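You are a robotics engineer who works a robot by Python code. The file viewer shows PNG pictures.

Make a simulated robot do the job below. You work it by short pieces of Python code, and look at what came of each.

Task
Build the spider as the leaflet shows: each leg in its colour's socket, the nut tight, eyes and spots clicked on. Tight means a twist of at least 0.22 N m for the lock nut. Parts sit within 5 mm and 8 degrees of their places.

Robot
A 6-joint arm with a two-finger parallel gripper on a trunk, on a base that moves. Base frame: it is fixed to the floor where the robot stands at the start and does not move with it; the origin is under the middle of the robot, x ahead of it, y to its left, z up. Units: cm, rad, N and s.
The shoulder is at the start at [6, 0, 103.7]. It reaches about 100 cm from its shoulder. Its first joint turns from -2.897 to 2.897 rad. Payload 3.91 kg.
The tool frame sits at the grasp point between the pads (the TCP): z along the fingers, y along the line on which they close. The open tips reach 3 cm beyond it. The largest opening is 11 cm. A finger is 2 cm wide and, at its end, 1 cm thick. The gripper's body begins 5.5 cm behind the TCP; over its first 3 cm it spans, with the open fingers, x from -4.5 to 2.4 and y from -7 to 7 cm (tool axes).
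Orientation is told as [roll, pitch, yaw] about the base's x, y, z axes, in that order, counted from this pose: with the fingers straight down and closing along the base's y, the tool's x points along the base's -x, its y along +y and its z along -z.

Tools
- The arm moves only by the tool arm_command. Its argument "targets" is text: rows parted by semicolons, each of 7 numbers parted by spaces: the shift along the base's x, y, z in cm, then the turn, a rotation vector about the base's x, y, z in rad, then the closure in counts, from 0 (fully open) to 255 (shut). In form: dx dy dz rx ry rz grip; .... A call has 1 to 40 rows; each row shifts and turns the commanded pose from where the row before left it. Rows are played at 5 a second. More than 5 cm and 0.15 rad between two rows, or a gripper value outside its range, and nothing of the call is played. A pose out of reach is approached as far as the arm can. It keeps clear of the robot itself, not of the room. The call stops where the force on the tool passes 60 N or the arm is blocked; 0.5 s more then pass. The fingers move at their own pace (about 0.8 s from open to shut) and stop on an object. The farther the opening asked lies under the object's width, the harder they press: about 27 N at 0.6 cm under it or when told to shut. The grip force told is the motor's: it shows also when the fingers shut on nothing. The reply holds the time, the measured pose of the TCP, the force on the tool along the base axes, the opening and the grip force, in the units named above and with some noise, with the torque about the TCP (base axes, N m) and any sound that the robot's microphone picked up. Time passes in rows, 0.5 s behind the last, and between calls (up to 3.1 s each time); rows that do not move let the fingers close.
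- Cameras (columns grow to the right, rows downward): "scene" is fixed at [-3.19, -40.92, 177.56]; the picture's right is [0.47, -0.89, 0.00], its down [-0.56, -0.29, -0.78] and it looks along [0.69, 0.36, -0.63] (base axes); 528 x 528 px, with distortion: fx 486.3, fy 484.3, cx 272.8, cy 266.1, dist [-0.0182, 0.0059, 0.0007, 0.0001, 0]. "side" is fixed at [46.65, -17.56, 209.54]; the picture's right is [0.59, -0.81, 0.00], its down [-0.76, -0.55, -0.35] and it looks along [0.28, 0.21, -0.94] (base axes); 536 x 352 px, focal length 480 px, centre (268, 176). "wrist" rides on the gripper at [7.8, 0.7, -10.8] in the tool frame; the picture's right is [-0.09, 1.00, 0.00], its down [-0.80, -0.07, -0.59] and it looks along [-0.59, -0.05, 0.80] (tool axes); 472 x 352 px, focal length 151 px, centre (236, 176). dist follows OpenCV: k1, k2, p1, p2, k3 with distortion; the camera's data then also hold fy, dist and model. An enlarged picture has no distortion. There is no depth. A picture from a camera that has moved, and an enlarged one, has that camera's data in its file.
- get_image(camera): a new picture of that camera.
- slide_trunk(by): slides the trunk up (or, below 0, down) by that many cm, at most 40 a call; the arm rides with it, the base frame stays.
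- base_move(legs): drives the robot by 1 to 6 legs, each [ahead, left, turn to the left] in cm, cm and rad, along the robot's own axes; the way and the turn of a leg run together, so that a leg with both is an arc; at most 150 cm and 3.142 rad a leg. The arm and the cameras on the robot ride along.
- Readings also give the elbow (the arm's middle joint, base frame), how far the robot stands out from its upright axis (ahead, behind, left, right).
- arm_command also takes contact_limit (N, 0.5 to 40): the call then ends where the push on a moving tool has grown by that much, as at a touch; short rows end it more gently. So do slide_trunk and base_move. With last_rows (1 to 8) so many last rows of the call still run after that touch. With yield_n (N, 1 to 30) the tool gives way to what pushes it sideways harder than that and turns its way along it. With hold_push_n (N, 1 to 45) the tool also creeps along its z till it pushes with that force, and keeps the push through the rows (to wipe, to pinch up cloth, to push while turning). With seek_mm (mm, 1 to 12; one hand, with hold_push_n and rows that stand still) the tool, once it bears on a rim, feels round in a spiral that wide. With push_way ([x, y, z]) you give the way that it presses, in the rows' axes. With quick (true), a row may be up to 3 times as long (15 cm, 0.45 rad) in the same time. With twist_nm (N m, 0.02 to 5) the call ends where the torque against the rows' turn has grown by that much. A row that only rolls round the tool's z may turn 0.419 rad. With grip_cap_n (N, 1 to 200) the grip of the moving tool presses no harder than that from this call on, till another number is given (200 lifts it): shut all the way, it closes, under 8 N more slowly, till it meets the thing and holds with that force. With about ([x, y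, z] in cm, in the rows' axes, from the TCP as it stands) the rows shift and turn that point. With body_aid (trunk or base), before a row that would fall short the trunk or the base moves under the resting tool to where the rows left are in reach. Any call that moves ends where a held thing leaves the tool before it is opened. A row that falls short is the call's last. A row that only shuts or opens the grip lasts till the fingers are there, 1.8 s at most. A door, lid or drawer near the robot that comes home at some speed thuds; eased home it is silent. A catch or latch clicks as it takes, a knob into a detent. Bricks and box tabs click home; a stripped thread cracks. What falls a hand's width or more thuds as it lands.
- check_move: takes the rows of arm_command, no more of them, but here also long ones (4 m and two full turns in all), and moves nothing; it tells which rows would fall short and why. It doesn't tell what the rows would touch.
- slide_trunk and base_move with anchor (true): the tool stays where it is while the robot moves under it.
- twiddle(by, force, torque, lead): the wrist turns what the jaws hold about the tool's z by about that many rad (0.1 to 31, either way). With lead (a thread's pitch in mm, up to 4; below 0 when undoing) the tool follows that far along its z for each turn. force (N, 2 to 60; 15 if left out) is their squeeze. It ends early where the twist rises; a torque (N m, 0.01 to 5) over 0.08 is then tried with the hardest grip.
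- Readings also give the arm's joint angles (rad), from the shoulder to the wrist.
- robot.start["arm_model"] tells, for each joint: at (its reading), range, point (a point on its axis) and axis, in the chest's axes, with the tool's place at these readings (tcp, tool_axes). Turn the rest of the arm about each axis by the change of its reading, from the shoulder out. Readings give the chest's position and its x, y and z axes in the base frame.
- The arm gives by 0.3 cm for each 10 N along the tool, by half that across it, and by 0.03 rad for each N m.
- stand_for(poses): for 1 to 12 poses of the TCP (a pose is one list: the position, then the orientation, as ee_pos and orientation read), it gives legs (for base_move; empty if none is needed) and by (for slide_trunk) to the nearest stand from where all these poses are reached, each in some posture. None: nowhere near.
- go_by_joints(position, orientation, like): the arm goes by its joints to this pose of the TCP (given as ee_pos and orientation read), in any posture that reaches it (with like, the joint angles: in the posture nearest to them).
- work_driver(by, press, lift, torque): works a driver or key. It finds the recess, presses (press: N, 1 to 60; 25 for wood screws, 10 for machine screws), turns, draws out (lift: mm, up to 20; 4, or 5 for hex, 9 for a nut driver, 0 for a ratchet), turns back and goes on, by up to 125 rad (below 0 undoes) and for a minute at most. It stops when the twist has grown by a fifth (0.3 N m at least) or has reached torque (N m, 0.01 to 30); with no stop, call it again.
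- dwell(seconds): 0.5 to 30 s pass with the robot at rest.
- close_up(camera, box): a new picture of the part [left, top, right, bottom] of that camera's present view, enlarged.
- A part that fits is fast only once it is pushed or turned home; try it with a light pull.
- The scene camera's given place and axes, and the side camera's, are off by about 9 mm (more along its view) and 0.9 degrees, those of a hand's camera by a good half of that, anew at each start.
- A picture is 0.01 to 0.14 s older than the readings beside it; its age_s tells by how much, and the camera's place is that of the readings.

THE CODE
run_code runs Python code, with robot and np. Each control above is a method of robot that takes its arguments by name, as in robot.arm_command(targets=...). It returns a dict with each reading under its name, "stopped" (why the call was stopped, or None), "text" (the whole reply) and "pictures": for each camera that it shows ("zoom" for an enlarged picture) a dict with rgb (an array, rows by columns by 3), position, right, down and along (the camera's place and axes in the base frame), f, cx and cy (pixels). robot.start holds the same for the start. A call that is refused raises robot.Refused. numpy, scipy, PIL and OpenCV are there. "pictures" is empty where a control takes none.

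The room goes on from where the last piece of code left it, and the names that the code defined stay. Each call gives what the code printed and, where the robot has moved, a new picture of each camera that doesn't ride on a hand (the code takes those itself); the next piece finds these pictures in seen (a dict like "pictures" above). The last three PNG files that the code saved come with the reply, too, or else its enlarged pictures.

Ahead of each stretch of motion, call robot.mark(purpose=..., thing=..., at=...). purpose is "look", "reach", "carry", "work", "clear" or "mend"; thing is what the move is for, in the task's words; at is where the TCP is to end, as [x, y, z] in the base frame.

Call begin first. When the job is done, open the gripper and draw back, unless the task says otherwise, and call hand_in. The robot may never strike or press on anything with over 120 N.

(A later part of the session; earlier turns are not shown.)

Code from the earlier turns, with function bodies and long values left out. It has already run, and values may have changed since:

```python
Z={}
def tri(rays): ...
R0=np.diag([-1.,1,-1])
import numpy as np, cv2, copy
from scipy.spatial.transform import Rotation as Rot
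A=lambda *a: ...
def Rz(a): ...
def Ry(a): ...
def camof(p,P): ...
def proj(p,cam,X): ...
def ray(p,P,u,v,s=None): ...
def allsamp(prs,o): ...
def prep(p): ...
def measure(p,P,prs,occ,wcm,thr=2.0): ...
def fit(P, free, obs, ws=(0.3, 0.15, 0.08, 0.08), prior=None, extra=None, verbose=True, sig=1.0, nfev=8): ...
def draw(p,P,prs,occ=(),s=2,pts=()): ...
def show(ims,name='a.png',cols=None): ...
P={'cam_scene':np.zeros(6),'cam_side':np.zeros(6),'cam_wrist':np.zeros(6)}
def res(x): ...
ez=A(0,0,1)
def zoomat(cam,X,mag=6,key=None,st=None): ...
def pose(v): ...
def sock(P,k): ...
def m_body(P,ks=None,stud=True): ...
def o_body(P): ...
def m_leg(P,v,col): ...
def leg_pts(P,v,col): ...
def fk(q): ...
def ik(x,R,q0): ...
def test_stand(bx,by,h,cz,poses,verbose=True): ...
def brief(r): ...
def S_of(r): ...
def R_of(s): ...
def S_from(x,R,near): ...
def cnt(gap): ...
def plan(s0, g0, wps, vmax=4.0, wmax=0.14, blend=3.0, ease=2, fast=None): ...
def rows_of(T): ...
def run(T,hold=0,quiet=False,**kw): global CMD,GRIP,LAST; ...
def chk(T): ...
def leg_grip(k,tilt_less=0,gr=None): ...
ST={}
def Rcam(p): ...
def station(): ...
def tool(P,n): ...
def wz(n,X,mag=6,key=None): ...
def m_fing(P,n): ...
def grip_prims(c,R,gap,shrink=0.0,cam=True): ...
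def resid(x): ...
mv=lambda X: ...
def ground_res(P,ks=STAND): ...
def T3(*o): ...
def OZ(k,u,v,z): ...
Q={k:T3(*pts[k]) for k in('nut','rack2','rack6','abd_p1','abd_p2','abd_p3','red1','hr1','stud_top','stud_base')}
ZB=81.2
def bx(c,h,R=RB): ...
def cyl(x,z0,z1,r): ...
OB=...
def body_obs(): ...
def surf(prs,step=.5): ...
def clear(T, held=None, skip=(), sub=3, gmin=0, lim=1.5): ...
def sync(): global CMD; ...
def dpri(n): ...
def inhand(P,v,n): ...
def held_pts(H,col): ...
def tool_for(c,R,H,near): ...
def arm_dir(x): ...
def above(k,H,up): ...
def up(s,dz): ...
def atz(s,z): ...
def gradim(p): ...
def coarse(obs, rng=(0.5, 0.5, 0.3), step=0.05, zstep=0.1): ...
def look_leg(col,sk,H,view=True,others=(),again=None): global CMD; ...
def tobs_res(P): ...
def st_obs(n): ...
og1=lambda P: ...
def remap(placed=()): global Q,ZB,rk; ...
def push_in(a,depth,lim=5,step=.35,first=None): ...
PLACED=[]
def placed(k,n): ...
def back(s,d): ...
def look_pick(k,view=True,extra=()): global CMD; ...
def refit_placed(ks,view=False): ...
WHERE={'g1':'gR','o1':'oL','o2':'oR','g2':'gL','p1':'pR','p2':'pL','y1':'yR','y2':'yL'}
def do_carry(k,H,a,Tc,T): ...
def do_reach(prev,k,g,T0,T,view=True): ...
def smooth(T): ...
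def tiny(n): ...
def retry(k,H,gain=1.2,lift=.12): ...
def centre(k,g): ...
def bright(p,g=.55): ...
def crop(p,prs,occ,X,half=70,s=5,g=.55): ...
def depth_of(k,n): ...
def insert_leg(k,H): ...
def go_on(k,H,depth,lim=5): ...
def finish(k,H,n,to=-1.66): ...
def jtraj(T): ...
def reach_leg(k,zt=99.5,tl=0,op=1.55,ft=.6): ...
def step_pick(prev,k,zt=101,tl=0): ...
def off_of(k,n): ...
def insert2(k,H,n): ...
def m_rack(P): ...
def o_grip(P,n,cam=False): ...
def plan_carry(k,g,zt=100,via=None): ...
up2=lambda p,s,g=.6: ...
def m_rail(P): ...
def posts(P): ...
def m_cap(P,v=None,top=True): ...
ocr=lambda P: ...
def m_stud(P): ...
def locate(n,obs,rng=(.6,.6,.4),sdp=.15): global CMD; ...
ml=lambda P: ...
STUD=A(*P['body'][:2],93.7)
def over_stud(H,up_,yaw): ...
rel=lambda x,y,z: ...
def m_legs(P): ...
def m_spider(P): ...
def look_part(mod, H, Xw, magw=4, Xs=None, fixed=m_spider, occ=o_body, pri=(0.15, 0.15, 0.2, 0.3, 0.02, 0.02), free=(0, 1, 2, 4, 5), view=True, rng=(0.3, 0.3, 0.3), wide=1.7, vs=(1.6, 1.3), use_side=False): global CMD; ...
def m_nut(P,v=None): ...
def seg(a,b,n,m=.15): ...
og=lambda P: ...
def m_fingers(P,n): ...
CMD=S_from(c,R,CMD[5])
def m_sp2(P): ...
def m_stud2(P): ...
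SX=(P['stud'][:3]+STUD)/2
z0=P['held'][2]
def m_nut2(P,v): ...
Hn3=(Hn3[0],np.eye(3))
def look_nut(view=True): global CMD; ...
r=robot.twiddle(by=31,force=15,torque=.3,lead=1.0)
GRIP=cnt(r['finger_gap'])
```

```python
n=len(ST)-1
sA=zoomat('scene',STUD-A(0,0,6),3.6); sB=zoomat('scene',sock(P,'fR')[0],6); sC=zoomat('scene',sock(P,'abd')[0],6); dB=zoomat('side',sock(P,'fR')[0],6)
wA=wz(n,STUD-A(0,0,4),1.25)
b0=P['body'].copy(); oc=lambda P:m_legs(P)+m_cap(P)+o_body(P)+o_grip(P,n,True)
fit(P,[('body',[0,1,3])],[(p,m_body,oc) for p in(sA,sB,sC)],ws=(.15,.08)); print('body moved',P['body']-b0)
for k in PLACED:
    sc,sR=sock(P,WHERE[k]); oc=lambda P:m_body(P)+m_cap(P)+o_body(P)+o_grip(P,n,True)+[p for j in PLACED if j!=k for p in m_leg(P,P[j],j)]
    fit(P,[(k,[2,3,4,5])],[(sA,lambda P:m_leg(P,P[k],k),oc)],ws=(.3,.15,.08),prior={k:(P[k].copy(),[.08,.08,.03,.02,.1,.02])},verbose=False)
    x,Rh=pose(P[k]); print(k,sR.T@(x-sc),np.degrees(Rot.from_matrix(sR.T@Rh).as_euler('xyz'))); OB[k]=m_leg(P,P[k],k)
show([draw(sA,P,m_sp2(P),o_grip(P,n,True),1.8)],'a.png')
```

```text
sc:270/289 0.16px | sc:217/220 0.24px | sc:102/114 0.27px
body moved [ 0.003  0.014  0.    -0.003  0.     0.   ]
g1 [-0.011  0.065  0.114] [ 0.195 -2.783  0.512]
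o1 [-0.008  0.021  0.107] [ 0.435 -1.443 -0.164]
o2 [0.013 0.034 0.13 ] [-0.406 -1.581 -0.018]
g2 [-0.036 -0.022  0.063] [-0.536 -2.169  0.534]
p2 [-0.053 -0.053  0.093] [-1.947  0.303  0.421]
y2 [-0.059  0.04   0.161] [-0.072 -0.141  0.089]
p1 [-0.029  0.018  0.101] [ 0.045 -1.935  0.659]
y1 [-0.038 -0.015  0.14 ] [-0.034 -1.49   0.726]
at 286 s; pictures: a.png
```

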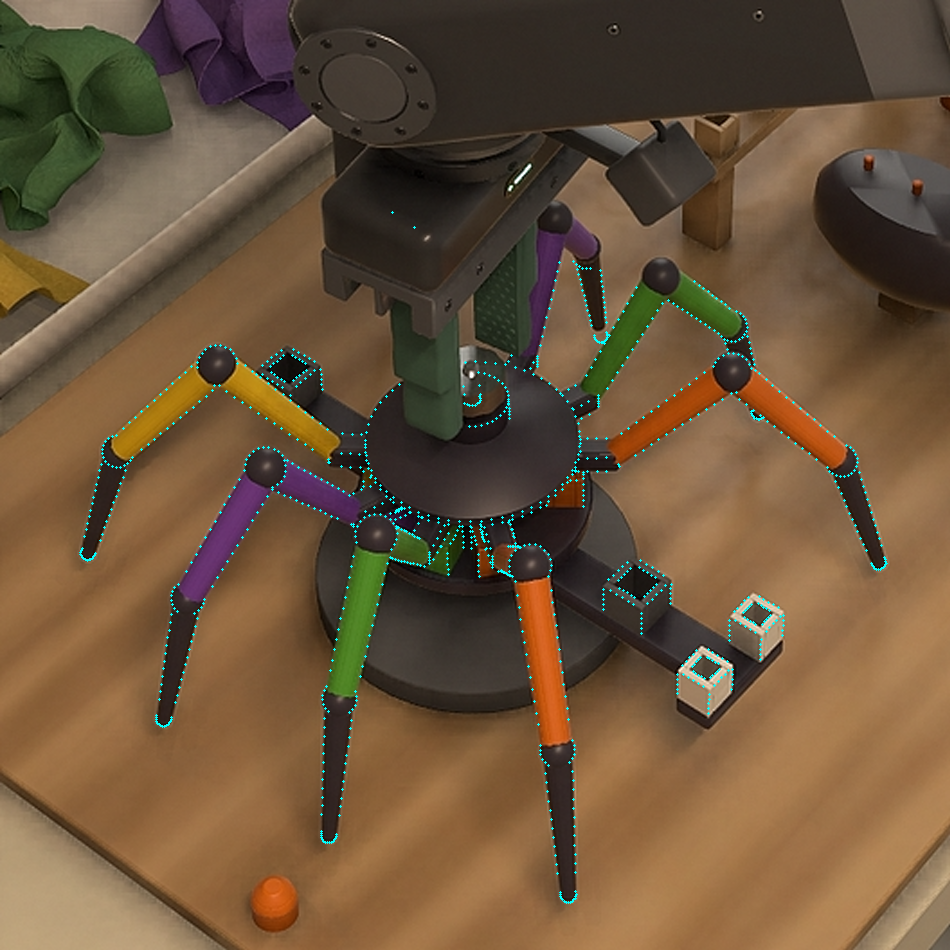

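```python
w1=wz(n,STUD,6); w2=wz(n,STUD-A(0,0,2),1.7); ml=lambda P:m_nut2(P,P['nutf'])
P['nutf'][2]=91.94
locate(n,[(w1,lambda P:m_sp2(P)+ml(P),lambda P:o_grip(P,n)+o_body(P)),(w2,m_sp2,lambda P:o_grip(P,n)+ml(P)+o_body(P))],(.5,.5,.3)); print(CMD)
a=np.r_[SX[:2],91.94+.45+3,0,0,CMD[5]]
r=run(np.array([np.r_[CMD,GRIP],np.r_[a,GRIP],np.r_[a,255]]),hold=1); t0=A(*r['wrist_torque']); y0=r['joint angles'][6]
r=robot.arm_command(targets='; '.join(['0 0 0 0 0 -0.012 255']*20),twist_nm=.28); LAST=r; brief(r); print('turned',r['joint angles'][6]-y0)
GRIP=255; CMD=a+A(0,0,0,0,0,-(r['joint angles'][6]-y0))
```

```text
wr:72/171 1.49px | wr:738/839 0.49px
coarse [-0.05 -0.1  -0.1 ] 1.09 d [ 0.105  0.145  0.165 -0.002  0.003 -0.001]
[65.993  1.268 95.787 -0.014 -0.003  1.535]
{'stopped': None, 'clock': 286.6, 'ee_pos': [65.99, 1.06, 95.27], 'orientation': [-0.005, -0.01, 1.539], 'wrist_force': [-2.1, 2.0, -0.5], 'wrist_torque': [0.01, 0.02, 0.05], 'finger_gap': 2.44, 'grasp_force': 27.0, 'joint angles': [-0.429, 0.574, 0.0, 1.319, -0.009, 1.241, 0.281]}
['mean force: [-1.12, 1.13, 0.3]', "joints allow a turn about the tool's z of: [2.618, -3.142]"]
rows 3 meas-aim [-0.098 -0.101 -0.12  -0.005 -0.01   0.004]
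{'stopped': 'stopped in row 8: the torque grew by the amount asked; the commanded pose is now the measured one', 'clock': 289.4, 'ee_pos': [65.99, 1.04, 95.27], 'orientation': [-0.002, -0.007, 1.472], 'wrist_force': [-0.6, -0.2, 0.0], 'wrist_torque': [-0.01, 0.02, 0.01], 'finger_gap': 2.44, 'grasp_force': 27.2, 'joint angles': [-0.429, 0.574, 0.0, 1.318, -0.007, 1.241, 0.344]}
["joints allow a turn about the tool's z of: [2.618, -3.316]", 'stopped in row 8: the torque grew by the amount asked; the commanded pose is now the measured one']
turned 0.06299999999999994
at 289 s; pictures: scene, side, 465_zoom.png, 466_zoom.png
```

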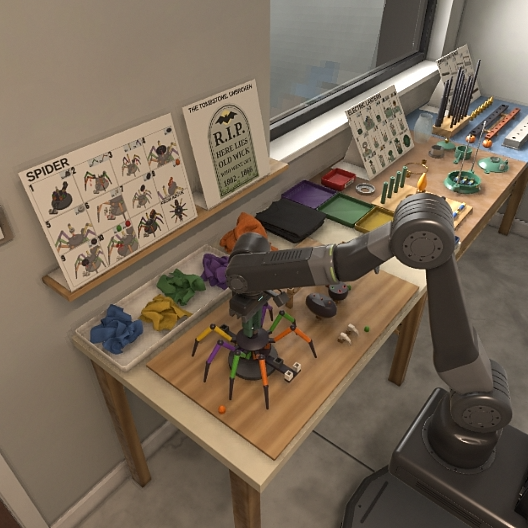

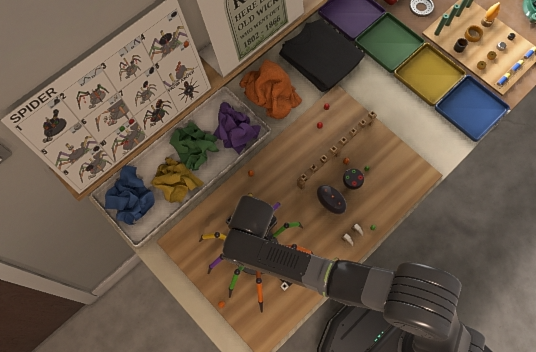

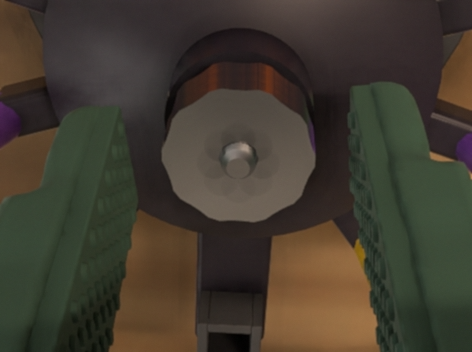

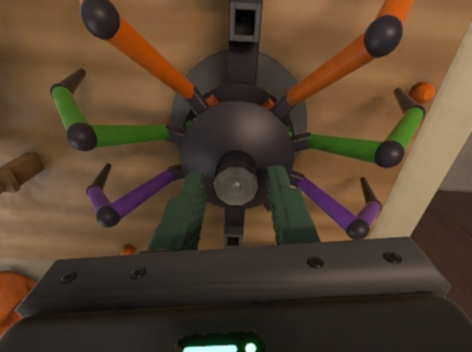

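```python
OB['nut']=[cyl(SX,91.9,93.3,1.33)]
X=(Q['fang1']+Q['fang2'])/2-A(0,1,1)
show([crop(Z['fang_sc'],[],[],X,85,4.5,1),crop(Z['fang_sd'],[],[],X,85,4.5,1)],'a.png')
for k in('fang_sc','fang_sd'): print(proj(Z[k],camof(Z[k],P),X))
```

```text
[260.769 262.196]
[267.028 176.665]
at 289 s; pictures: a.png
```

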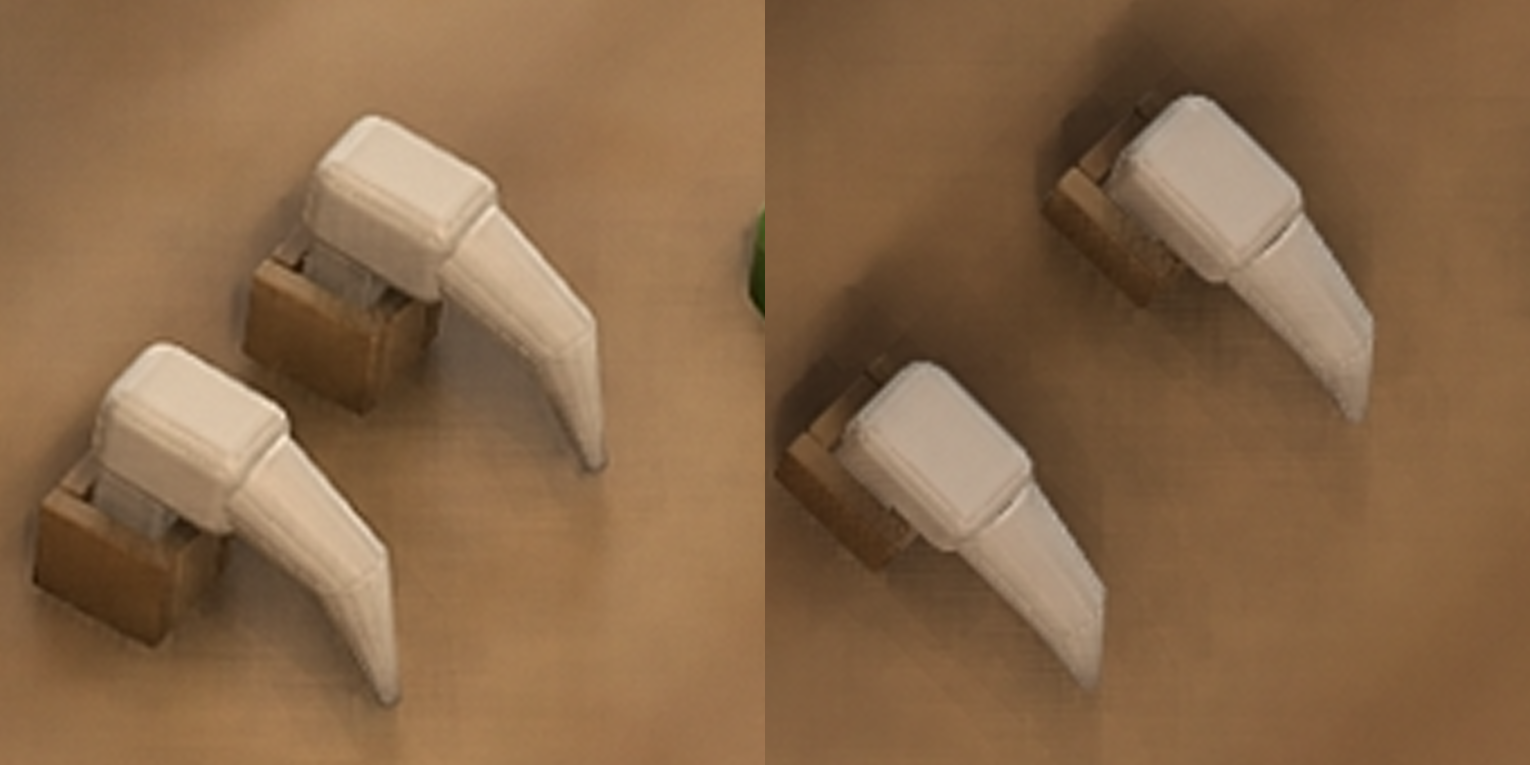

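```python
def rc(key,x,y,ox,oy,s): return ray(Z[key],P,x+ox,y+oy,s)
def TF(a,b): x,e=tri([rc('fang_sc',*a,790,797,4.5),rc('fang_sd',b[0]-765,b[1],819,412,4.5)]); return x
F={'top1':TF((195,400),(940,445)),'tip1':TF((388,700),(1093,686)),'elb1':TF((358,572),(1078,625)),'root1':TF((262,475),(998,512)),'top2':TF((405,175),(1213,180)),'tip2':TF((596,466),(1357,414)),'hold1':TF((44,490),(800,437)),'holdb':TF((155,645),(880,570))}
RF=Rz(np.radians(-100.5))
for k,v in F.items(): print(k,v,RF.T@(v-F['top1']))
# fang frame: origin on the peg's axis at the block's underside
P['fs']=A(-.45,1.15,.6,1.1,.37,1.6,.2)   # block x0,x1, half w, h, peg half, peg len, bevel
P['ft']=A(1.1,.55,2.7,0,3.5,-1.4,.5,.36,.1)
def m_fang(P,v):
    c,R=pose(v); s=P['fs']; t=P['ft']; q=lambda x,z:c+R@A(x,0,z)
    return [('box',q((s[0]+s[1])/2,s[3]/2),R,A((s[1]-s[0])/2,s[2],s[3]/2),s[6],7),('box',q(0,-s[5]/2),R,A(s[4],s[4],s[5]/2),.04),('cone',q(*t[0:2]),q(*t[2:4]),t[6],t[7],8),('cone',q(*t[2:4]),q(*t[4:6]),t[7],t[8],8),('sph',q(*t[4:6]),t[8])]
for i in'12': P['f'+i]=np.r_[F['top'+i]-RF@A(.35,0,1.1),np.radians(-100.5),0,0]; P['h'+i]=np.r_[P['f'+i][:2],ZB+1.1,np.radians(-100.5)]
o=lambda k:(RF.T@(F[k]-P['f1'][:3]))[[0,2]]
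P['ft'][:6]=np.r_[1.1,.55,o('elb1'),o('tip1')]; print(P['ft'],P['f1'])
P['hs']=A(.75,.46)
def m_hold(P,i): v=P['h'+i]; return [('tube',v[:3],Rz(v[3]),P['hs'][0],P['hs'][1],v[2]-ZB)]
mf=lambda P:m_fang(P,P['f1'])+m_fang(P,P['f2'])+m_hold(P,'1')+m_hold(P,'2')
ob=[(Z[k],mf,None) for k in('fang_sc','fang_sd')]
pri={'fs':(P['fs'].copy(),.15),'ft':(P['ft'].copy(),.15),'hs':(P['hs'].copy(),.05)}
for k in('f1','f2'): pri[k]=(P[k].copy(),[.2,.2,.2,.05,.05,.03])
for k in('h1','h2'): pri[k]=(P[k].copy(),[.2,.2,.2,.01])
fit(P,['f1','f2','h1','h2','hs',('fs',[0,1,2,3,4,6]),('ft',range(1,9))],ob,ws=(.25,.15,.1,.07),prior=pri)
for k in('f1','f2','h1','h2','hs','fs','ft'): print(k,P[k])
show([crop(Z['fang_sc'],mf(P),[],X,85,4,1),crop(Z['fang_sd'],mf(P),[],X,85,4,1)],'a.png')
```

```text
top1 [ 82.99  -16.62   83.915] [0. 0. 0.]
tip1 [ 82.527 -19.146  81.338] [ 2.568  0.005 -2.577]
elb1 [ 82.5   -18.668  82.964] [ 2.102 -0.11  -0.951]
root1 [ 82.915 -17.435  83.327] [ 0.814  0.074 -0.588]
top2 [ 86.895 -17.373  83.875] [ 0.029  3.976 -0.04 ]
tip2 [ 86.512 -19.855  81.26 ] [ 2.539  4.052 -2.655]
hold1 [ 82.695 -15.368  82.276] [-1.178 -0.519 -1.639]
holdb [ 82.362 -16.772  81.068] [ 0.264 -0.591 -2.847]
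[ 1.1    0.55   2.452  0.149  2.918 -1.477  0.5    0.36   0.1  ] [ 83.054 -16.276  82.815  -1.754   0.      0.   ]
sc:269/278 0.31px | si:265/288 0.28px
f1 [ 83.088 -16.293  82.883  -1.75    0.063  -0.013]
f2 [ 86.997 -17.03   82.901  -1.749   0.06   -0.017]
h1 [ 83.123 -16.214  82.232  -1.752]
h2 [ 87.044 -16.938  82.225  -1.755]
hs [0.74  0.432]
fs [-0.52   1.131  0.575  1.011  0.406  1.6    0.16 ]
ft [ 1.1    0.463  2.248  0.034  2.917 -1.271  0.52   0.382  0.084]
at 289 s; pictures: a.png
```

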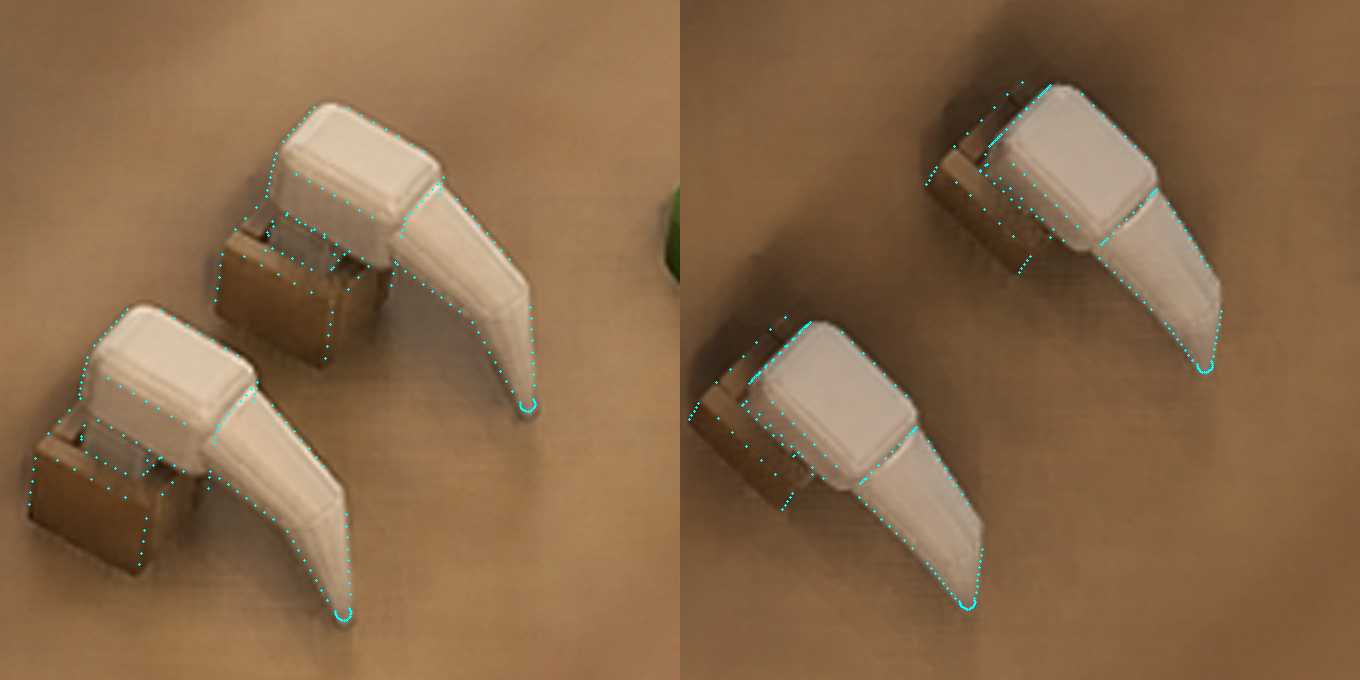

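```python
P['fs'][4]=.38; P['fs'][5]=1.66
for i in'12': OB['fang'+i]=m_fang(P,P['f'+i])+m_hold(P,i)
FLIP=Rz(np.pi)
def fang_grip(k):
    c,R=pose(P[k]); R=Rz(P[k][3])@Ry(P[k][4]); return S_from(c+R@A(.3,0,3.15),R@FLIP@R0,1.4)
def go_pre(pre,gap,op,zt,thing,prev,at,lim=.9,ok=()):
    T0=np.array([np.r_[CMD,GRIP],np.r_[CMD,cnt(op)]]); h=atz(pre,zt-1.5); 
    T=plan(CMD,cnt(op),[(atz(CMD,zt),cnt(op+.1),3),(h,cnt(gap),5),(pre,cnt(gap))],wmax=.147); b=clear(smooth(T))
    assert all(v[0]>lim for k,v in b.items() if k[1] not in ok), b
    assert 'every row' in robot.check_move(targets='; '.join(rows_of(T)))['text']
    robot.mark(purpose='clear',thing=prev,at=list(atz(CMD,zt)[:3]))
    r=run(T0,quiet=True); print('open',r['finger_gap'])
    robot.mark(purpose='reach',thing=thing,at=list(at[:3]))
    r=run(T,quiet=True); print(r['stopped'],r['ee_pos'],r['wrist_force']); assert not r['stopped']
g=fang_grip('f1'); pre=up(g,.8); print(g)
go_pre(pre,2.8,3.5,101,'fang','lock nut',g,ok=('nut','cap','fang1','body'))
n=sync(); w1=wz(n,(P['f1'][:3]+P['f2'][:3])/2+A(0,-1,0),3.5); og=lambda P:o_grip(P,n)
locate(n,[(w1,mf,og)]); print(CMD-pre)
s1=zoomat('scene',STUD-A(0,0,1),6); show([draw(w1,P,mf(P)+m_fing(P,n),og(P),1.6),draw(s1,P,m_nut2(P,P['nutf'])+m_cap(P),[],2.2)[330:900,300:900]],'a.png')
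```

```text
[ 82.999 -16.782  86.008  -0.     -0.063   1.392]
rows 15 near: {('hand', 'body'): (1.43, np.float64(2.0)), ('hand', 'cap'): (0.76, np.float64(0.3)), ('hand', 'nut'): (0.45, np.float64(0.3)), ('hand', 'fang1'): (0.83, np.float64(15.0)), ('hand', 'fang2'): (1.13, np.float64(15.0))}
open 3.57
None [82.88, -16.85, 86.87] [-0.9, 0.0, -0.6]
wr:221/258 0.46px
coarse [ 0.   -0.15  0.2 ] 1.05 d [-0.018  0.076 -0.063  0.002  0.    -0.   ]
[-0.199  0.015  0.016 -0.    -0.008  0.003]
at 293 s; pictures: scene, side, a.png
```

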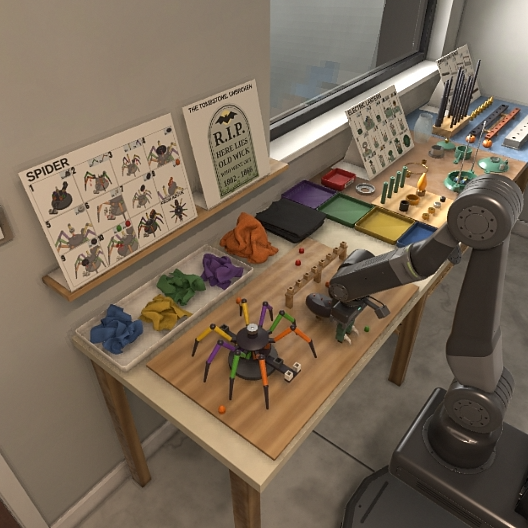

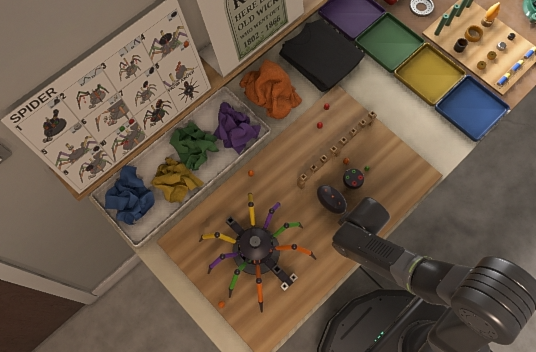

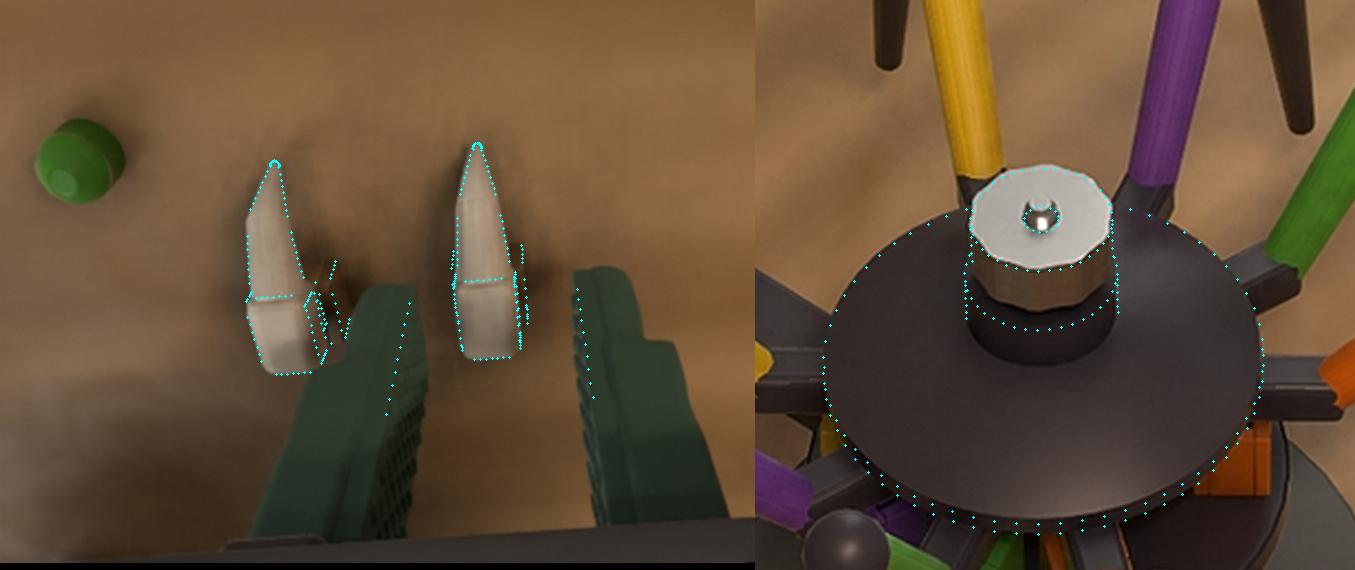

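```python
d1=zoomat('side',STUD-A(0,0,1),6); Z['nutok_sc']=s1; Z['nutok_sd']=d1
P['nutf']=A(*SX[:2],91.94,0,0,0); P['nh']=A(.15)
def m_nut3(P):
    c=P['nutf'][:3]; k=P['np']; return [('circ',c+ez*k[1],ez,k[0],40),('circ',c+ez*P['nh'][0],ez,k[0],40),('cone',c+ez*P['nh'][0],c+ez*k[1],k[0],k[0],5)]
mm=lambda P:m_nut3(P)+m_cap(P,top=False)+[('circ',pose(P['cap'])[0]+pose(P['cap'])[1][:,2]*P['cp'][4],ez,P['cp'][2],40)]
fit(P,[('nutf',[0,1,2]),'nh',('cap',[0,1,2,4,5])],[(p,mm,m_spider) for p in(s1,d1)],ws=(.15,.08,.06)); print(P['nutf'],P['nh'],P['cap'],'knob top',P['cap'][2]+P['cp'][4])
X=STUD-A(0,0,1.7); show([crop(s1,[],[],X,55,6.5,.45),crop(s1,mm(P),[],X,55,6.5,.45)],'a.png')
```

```text
sc:183/201 0.49px | si:175/215 0.50px
[66.059  1.172 92.046  0.     0.     0.   ] [0.244] [66.107  1.238 89.393  1.39   0.001  0.004] knob top 91.87966847568522
at 293 s; pictures: a.png
```

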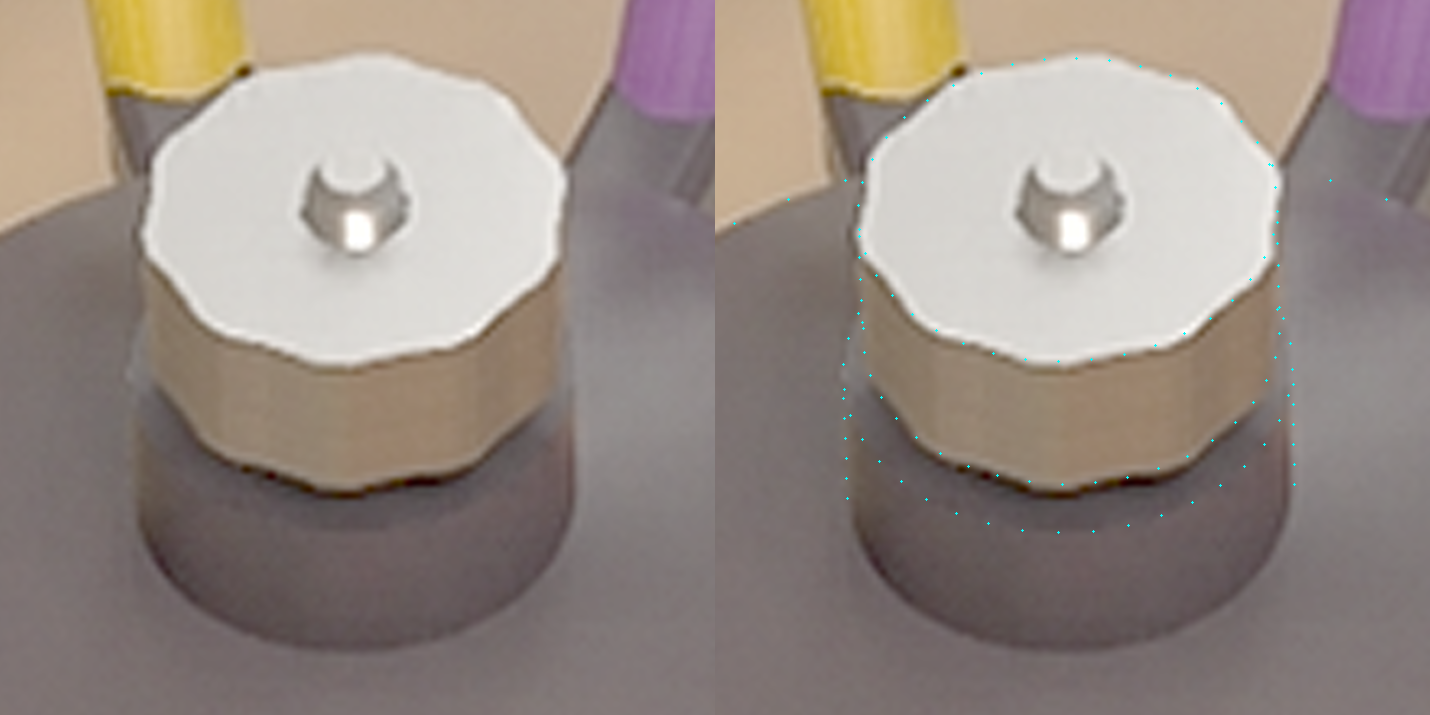

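```python
sA=zoomat('scene',STUD-A(0,0,6),3.6); dA=zoomat('side',STUD-A(0,0,6),2.6)
for k in PLACED:
    sc,sR=sock(P,WHERE[k]); oc=lambda P:m_body(P)+m_cap(P)+o_body(P)+[p for j in PLACED if j!=k for p in m_leg(P,P[j],j)]
    P[k][4]=np.radians(-2); P[k][5]=0
    fit(P,[k],[(p,lambda P:m_leg(P,P[k],k),oc) for p in(sA,dA)],ws=(.3,.15,.08),prior={k:(P[k].copy(),[.05,.05,.1,.02,.1,.02])},verbose=False)
    x,Rh=pose(P[k]); print(k,sR.T@(x-sc),np.degrees(Rot.from_matrix(sR.T@Rh).as_euler('xyz'))); OB[k]=m_leg(P,P[k],k)
# same model on the nut as it stood on the board
keep=(P['nutf'].copy(),P['nh'].copy()); P['nutf']=P['nut'].copy(); P['nh']=A(.24)
fit(P,[('nutf',[0,1,2]),'nh'],[(Z[k],m_nut3,None) for k in('nut_sd','sc_rack','sd_rack')],ws=(.08,.06)); print('on board: top',P['nutf'][2]+1.333,'knurl bottom',P['nutf'][2]+P['nh'],'board',ZB)
P['nutf'],P['nh']=keep
nn=[n_ for n_ in ST if 'held' in ST[n_] and abs(ST[n_]['held'][2]-94.16)<.1][-1]
show([crop(Z['sc_rack'],[],[],P['nut'][:3]+A(0,0,.6),45,6,.6),crop(ST[nn]['s1'],[],[],ST[nn]['held'][:3],45,6,.6),crop(Z['cap_w'] if False else ST[[n_ for n_ in ST if 'held' in ST[n_] and abs(ST[n_]['held'][2]-94.38)<.05][-1]]['w1'],[],[],P['nut'][:3]+A(0,0,.6),30,9,.6)],'a.png')
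```

```text
g1 [-0.081  0.034  0.085] [ 0.046 -2.323  0.524]
o1 [-0.021  0.046  0.064] [ 0.387 -1.494 -0.053]
o2 [-0.051  0.054  0.146] [-0.233 -1.114 -0.038]
g2 [-0.051  0.024  0.029] [-0.007 -2.363  0.059]
p2 [-0.041 -0.006  0.056] [-0.242 -2.272  0.367]
y2 [-0.035  0.051  0.097] [ 0.001 -1.787 -0.16 ]
p1 [-0.056 -0.013  0.069] [-0.04  -1.769  0.552]
y1 [-0.038 -0.064  0.11 ] [-0.167 -1.475  0.689]
si:72/72 0.25px | sc:69/72 0.31px | si:67/72 0.15px
on board: top 82.54456293119723 knurl bottom [81.452] board 81.15554459840158
at 293 s; pictures: a.png
```

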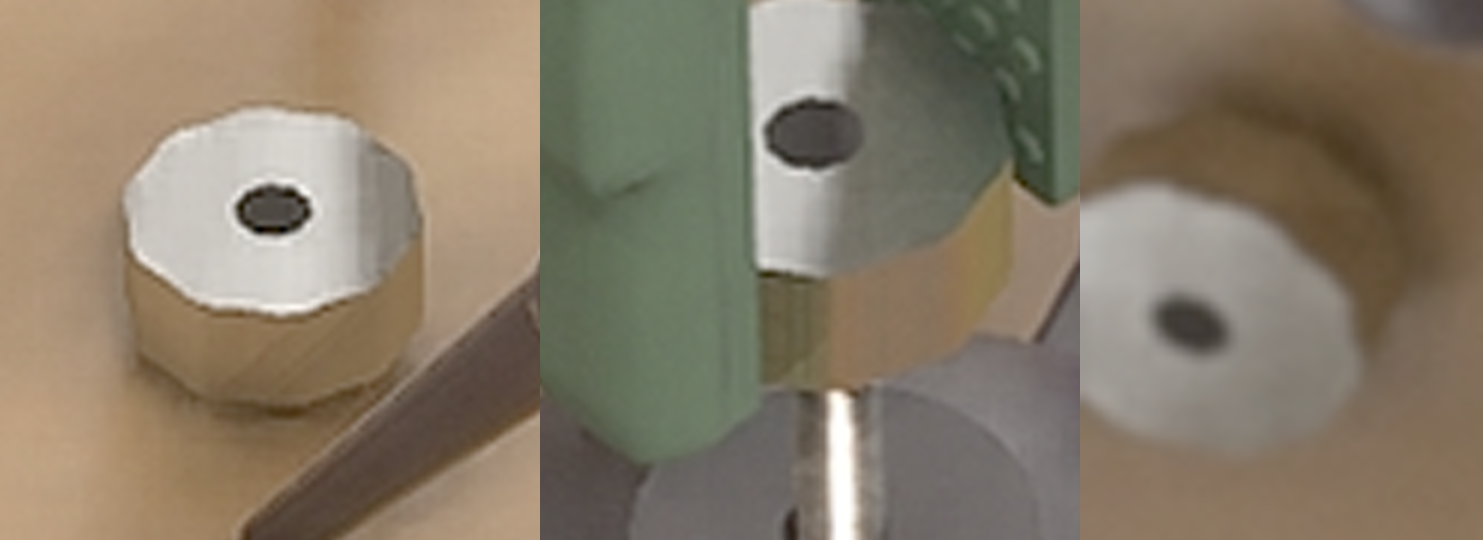

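```python
OB['cap']=[p for p in m_cap(P) if p[0]=='cone']; OB['body']=body_obs()
EXTRA=[]
def m_sp3(P): return m_spider(P)+m_cap(P,top=False)+m_nut3(P)+[p for f in EXTRA for p in f(P)]
def above_p(sk,H,up_,L):
    c,R=sock(P,sk); return tool_for(c+A(0,0,up_+L),R,H,1.4)
def carry_fang(k,sk):
    g=fang_grip(k)
    r=run(np.array([np.r_[CMD,GRIP],np.r_[up(g,.3),cnt(2.2)],np.r_[g,cnt(2)]]),contact_limit=5,quiet=True); print(r['stopped'],r['wrist_force']); assert not r['stopped']
    r=run(np.array([np.r_[CMD,GRIP],np.r_[g,255]]),hold=1,quiet=True); print('gap',r['finger_gap'],r['wrist_force']); assert .95<r['finger_gap']<1.3
    c,R=pose(P[k]); Rl=R_of(g)@R0; H=(Rl.T@(c-g[:3]),Rl.T@Rz(P[k][3])@Ry(P[k][4])); a=above_p(sk,H,.6,1.66)
    l=atz(back(g,2),97); hp=surf([(p[0],*p[1:]) for p in m_fang(P,np.zeros(6))],.4); hp=(hp@H[1].T+H[0])@R0
    T=plan(g,255,[(back(g,2),255,1),(l+A(-1,-1,0,0,0,0),255,5),(atz(a,97.5)+A(0,-1.5,0,0,0,0),255,3),(a,255)]); OB['fang'+k[1]]=m_hold(P,k[1]); b=clear(smooth(T),hp,gmin=1.15)
    assert all(v[0]>.9 for kk,v in b.items() if kk[1] not in('board','body','fang'+k[1],'fR')),b
    robot.mark(purpose='carry',thing='fang',at=list(up(a,-2.15)[:3]))
    r=run(T,quiet=True); assert not r['stopped']
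    return H
def look_fang(sk,H,view=True):
    H2,n=look_part(m_fang,H,A(-1,0,-.5),4.5,fixed=m_sp3,free=range(6),pri=(.15,.15,.2,.015,.03,.015),view=view,rng=(.2,.2,.2),vs=(1.6,1.3))
    c,R=sock(P,sk); x,Rh=pose(P['held']); o=R.T@(x-Rh[:,2]*1.66-c); print('peg end in socket frame',o,np.degrees(Rot.from_matrix(R.T@Rh).as_euler('xyz'))); return H2,n,o
H=carry_fang('f1','fR'); H,n,o=look_fang('fR',H)
```

```text
None [-0.7, -1.1, 0.0]
gap 1.09 [-0.4, 0.3, 0.3]
rows 13 near: {('hand', 'fang1'): (0.99, np.float64(0.3)), ('held', 'board'): (0.32, np.float64(0.3)), ('held', 'fang1'): (0.01, np.float64(0.7)), ('held', 'body'): (0.69, np.float64(13.0))}
wr:89/98 0.42px | wr:240/252 0.38px
coarse [ 0.15 -0.1   0.  ] 1.05 d [-0.135  0.111  0.06  -0.001  0.    -0.   ]
wr:51/82 0.69px | sc:61/65 0.46px
in hand [ 0.333  0.002 -3.175] [ -0.228  -2.752 179.333] sd [0.012 0.008 0.022]
peg end in socket frame [-0.157 -0.037  0.39 ] [-0.136 -2.795 -1.041]
at 298 s; pictures: scene, side, a.png
```

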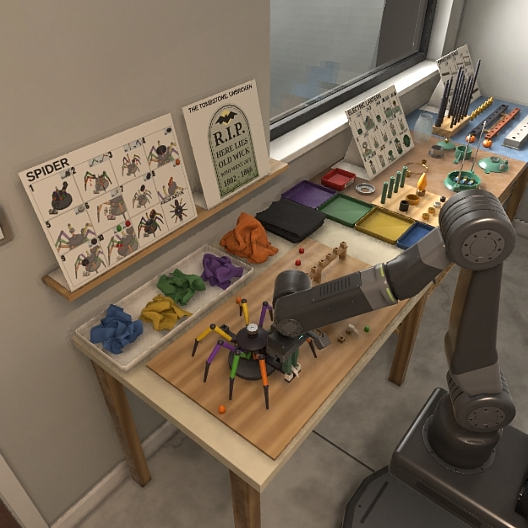

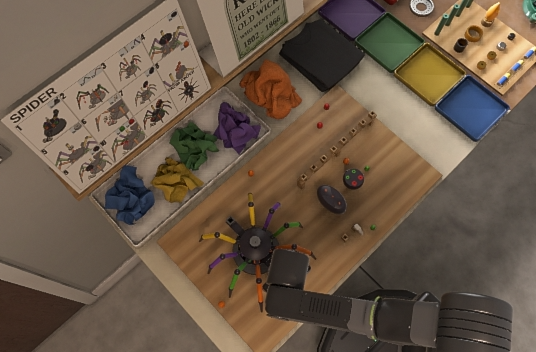

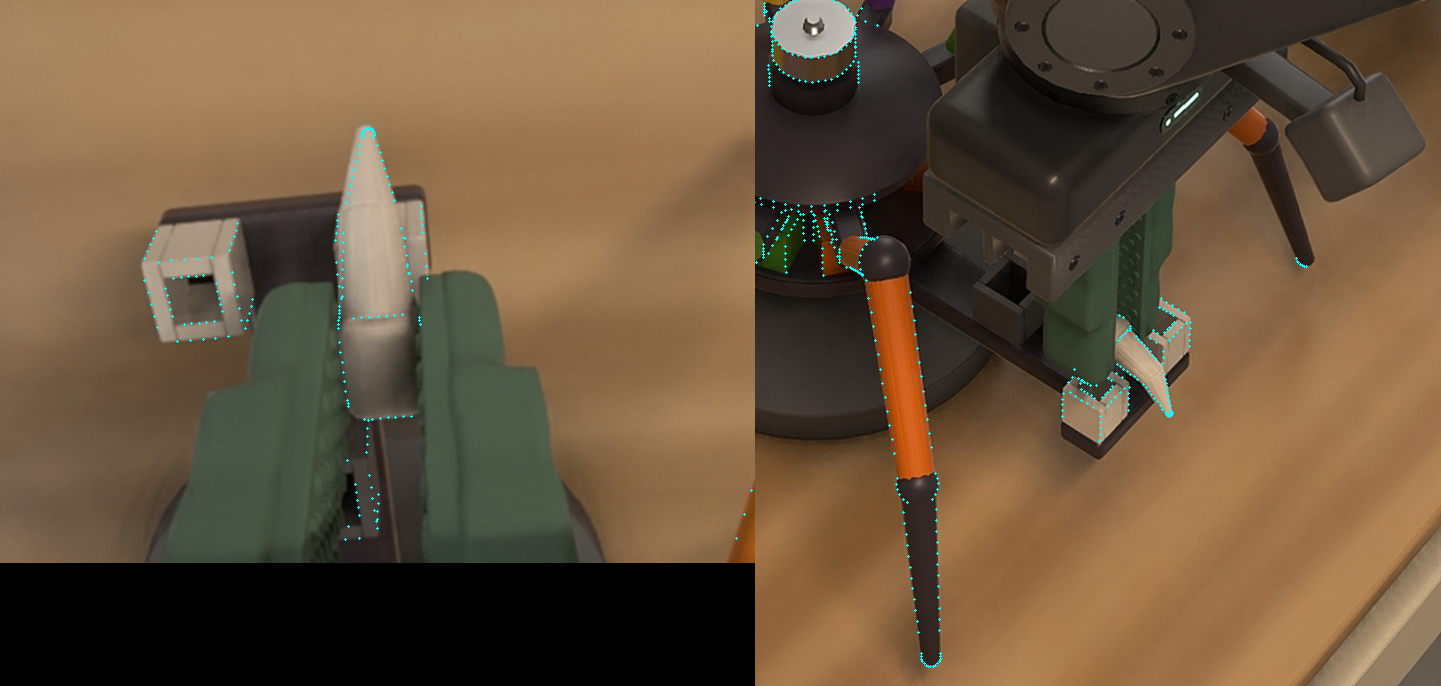

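```python
s=ST[n]; X=P['held'][:3]-A(0,0,1); ml=m_fang(P,P['held'])
show([crop(s['s1'],[],[],X,50,7,.9),crop(s['s1'],ml+m_body(P),o_grip(P,n),X,50,7,.9)],'a.png'); print(P['held'],P['d_%d'%n])
```

```text
[ 62.244 -10.417  89.241  -1.776  -0.049  -0.002] [-0.135  0.111  0.06  -0.001  0.    -0.   ]
at 298 s; pictures: a.png
```

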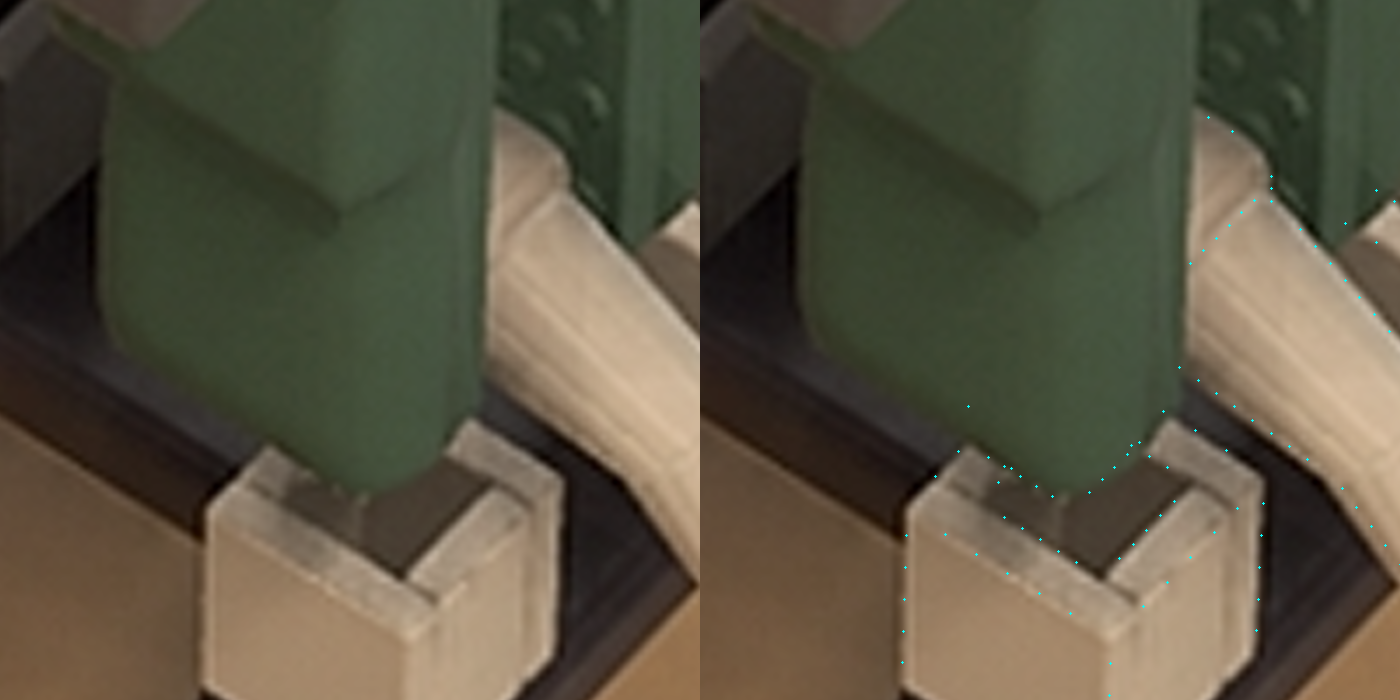

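```python
nprev=n-1; wprev=w1; assert wprev['st']==nprev
def m_fangv(P,v): o=m_fang(P,v); return [o[0]]+o[2:]
mf2=lambda P:m_fangv(P,P['f1'])+m_fangv(P,P['f2'])+m_hold(P,'1')+m_hold(P,'2')
pri={'fs':(P['fs'].copy(),.03),'ft':(P['ft'].copy(),.1),'d_%d'%nprev:(np.zeros(6),[.15,.15,.15,.003,.003,.003])}
for k in('f1','f2'): pri[k]=(P[k].copy(),[.05,.05,.05,.01,.01,.01])
fit(P,['f1','f2',('fs',[0,1,2,3,6]),('ft',range(1,9)),'d_%d'%nprev],[(Z[k],mf,None) for k in('fang_sc','fang_sd')]+[(wprev,mf2,lambda P:o_grip(P,nprev))],ws=(.1,.06),prior=pri)
for k in('f1','f2','fs','ft'): print(k,P[k])
def look_fang(sk,H,view=True):
    H2,n=look_part(m_fangv,H,A(-1,0,-.5),4.5,fixed=m_sp3,free=range(6),pri=(.1,.1,.15,.01,.015,.01),view=view,rng=(.2,.2,.2),vs=(1.6,1.3))
    c,R=sock(P,sk); x,Rh=pose(P['held']); o=R.T@(x-Rh[:,2]*1.66-c); print('peg end in socket frame',o,np.degrees(Rot.from_matrix(R.T@Rh).as_euler('xyz'))); return H2,n,o
H,n,o=look_fang('fR',(A(.3,0,-3.15),FLIP))
```

```text
sc:260/276 0.37px | si:283/293 0.30px | wr:236/253 0.39px
f1 [ 83.103 -16.273  82.881  -1.748   0.066  -0.01 ]
f2 [ 87.007 -17.008  82.899  -1.747   0.064  -0.015]
fs [-0.498  1.112  0.583  1.     0.38   1.66   0.148]
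ft [ 1.1    0.441  2.247  0.031  2.92  -1.24   0.532  0.396  0.109]
wr:90/98 0.44px | wr:242/253 0.37px
coarse [ 0.1 -0.1  0. ] 1.02 d [-0.136  0.108  0.06  -0.001  0.    -0.   ]
wr:51/84 0.96px | sc:55/57 0.23px
in hand [ 0.346  0.001 -3.153] [ -0.136  -1.058 179.878] sd [0.011 0.008 0.023]
peg end in socket frame [-0.217 -0.032  0.411] [-0.04  -1.094 -0.487]
at 298 s; pictures: a.png
```

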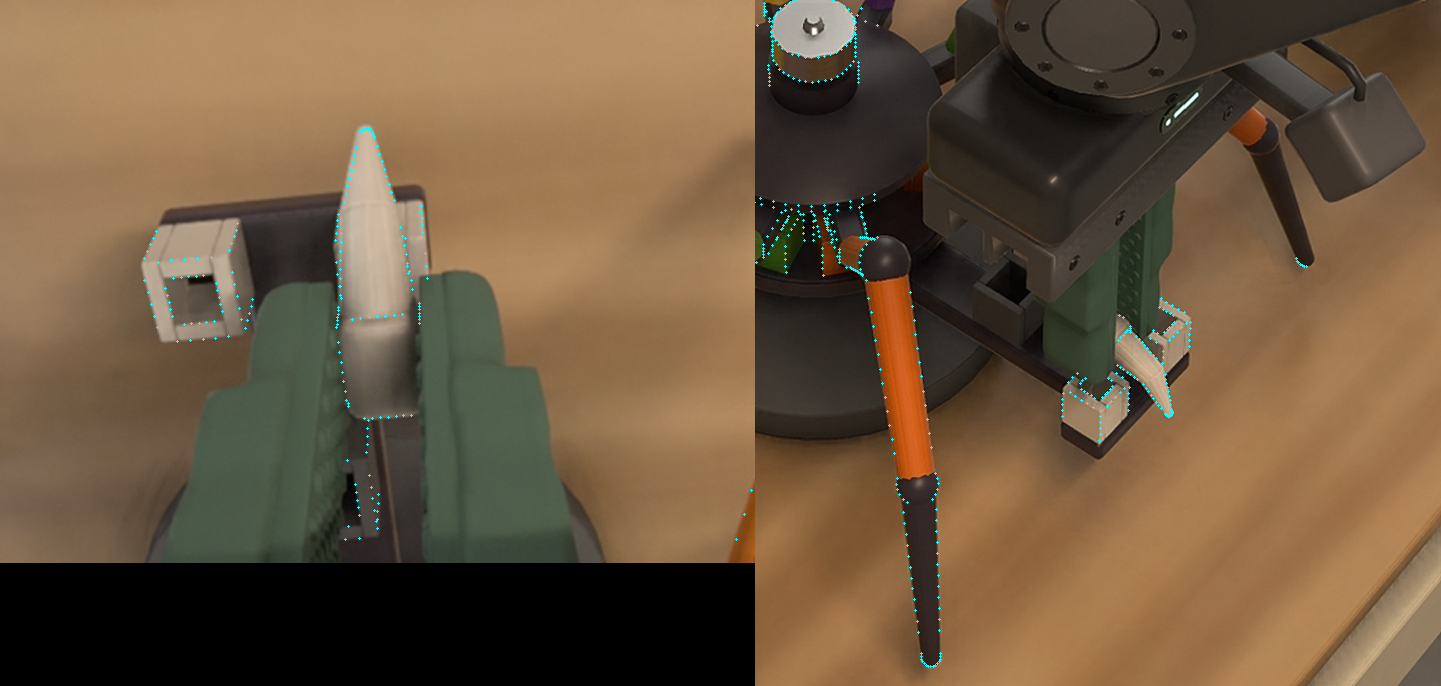

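```python
def lower_in(sk,o,depth,lim=6,rot=None,first=.15):
    c,R=sock(P,sk); d=-(R@o); a=CMD+A(d[0],d[1],-min(first,max(o[2]-.2,0)),0,0,0); D=(a[2]-CMD[2])+o[2]+depth; m=int(np.ceil(D/.33))
    S=[CMD.copy(),a,up(a,-.05)]+[up(a,-D*i/m) for i in range(1,m+1)]
    r=run(np.array([np.r_[s,GRIP] for s in S]),contact_limit=lim,quiet=True); print(r['stopped'] and r['stopped'][:18],'of',len(S)-1,r['wrist_force'],r['ee_pos'],r['finger_gap']); return r
r=lower_in('fR',o,1.7); H2,n,o=look_fang('fR',H)
```

```text
stopped in row 8:  of 8 [-2.6, 1.0, 2.7] [62.19, -11.26, 90.43] 1.09
wr:58/67 0.45px | wr:184/195 0.40px
coarse [ 0.2  -0.15 -0.1 ] 1.03 d [-0.178  0.203  0.081 -0.001  0.    -0.001]
wr:55/77 0.89px | sc:55/57 0.46px
in hand [ 0.326  0.007 -3.13 ] [ -0.21   -1.564 179.965] sd [0.011 0.008 0.023]
peg end in socket frame [ 0.081 -0.026 -1.436] [-0.533 -1.723 -0.288]
at 300 s; pictures: scene, side, a.png
```

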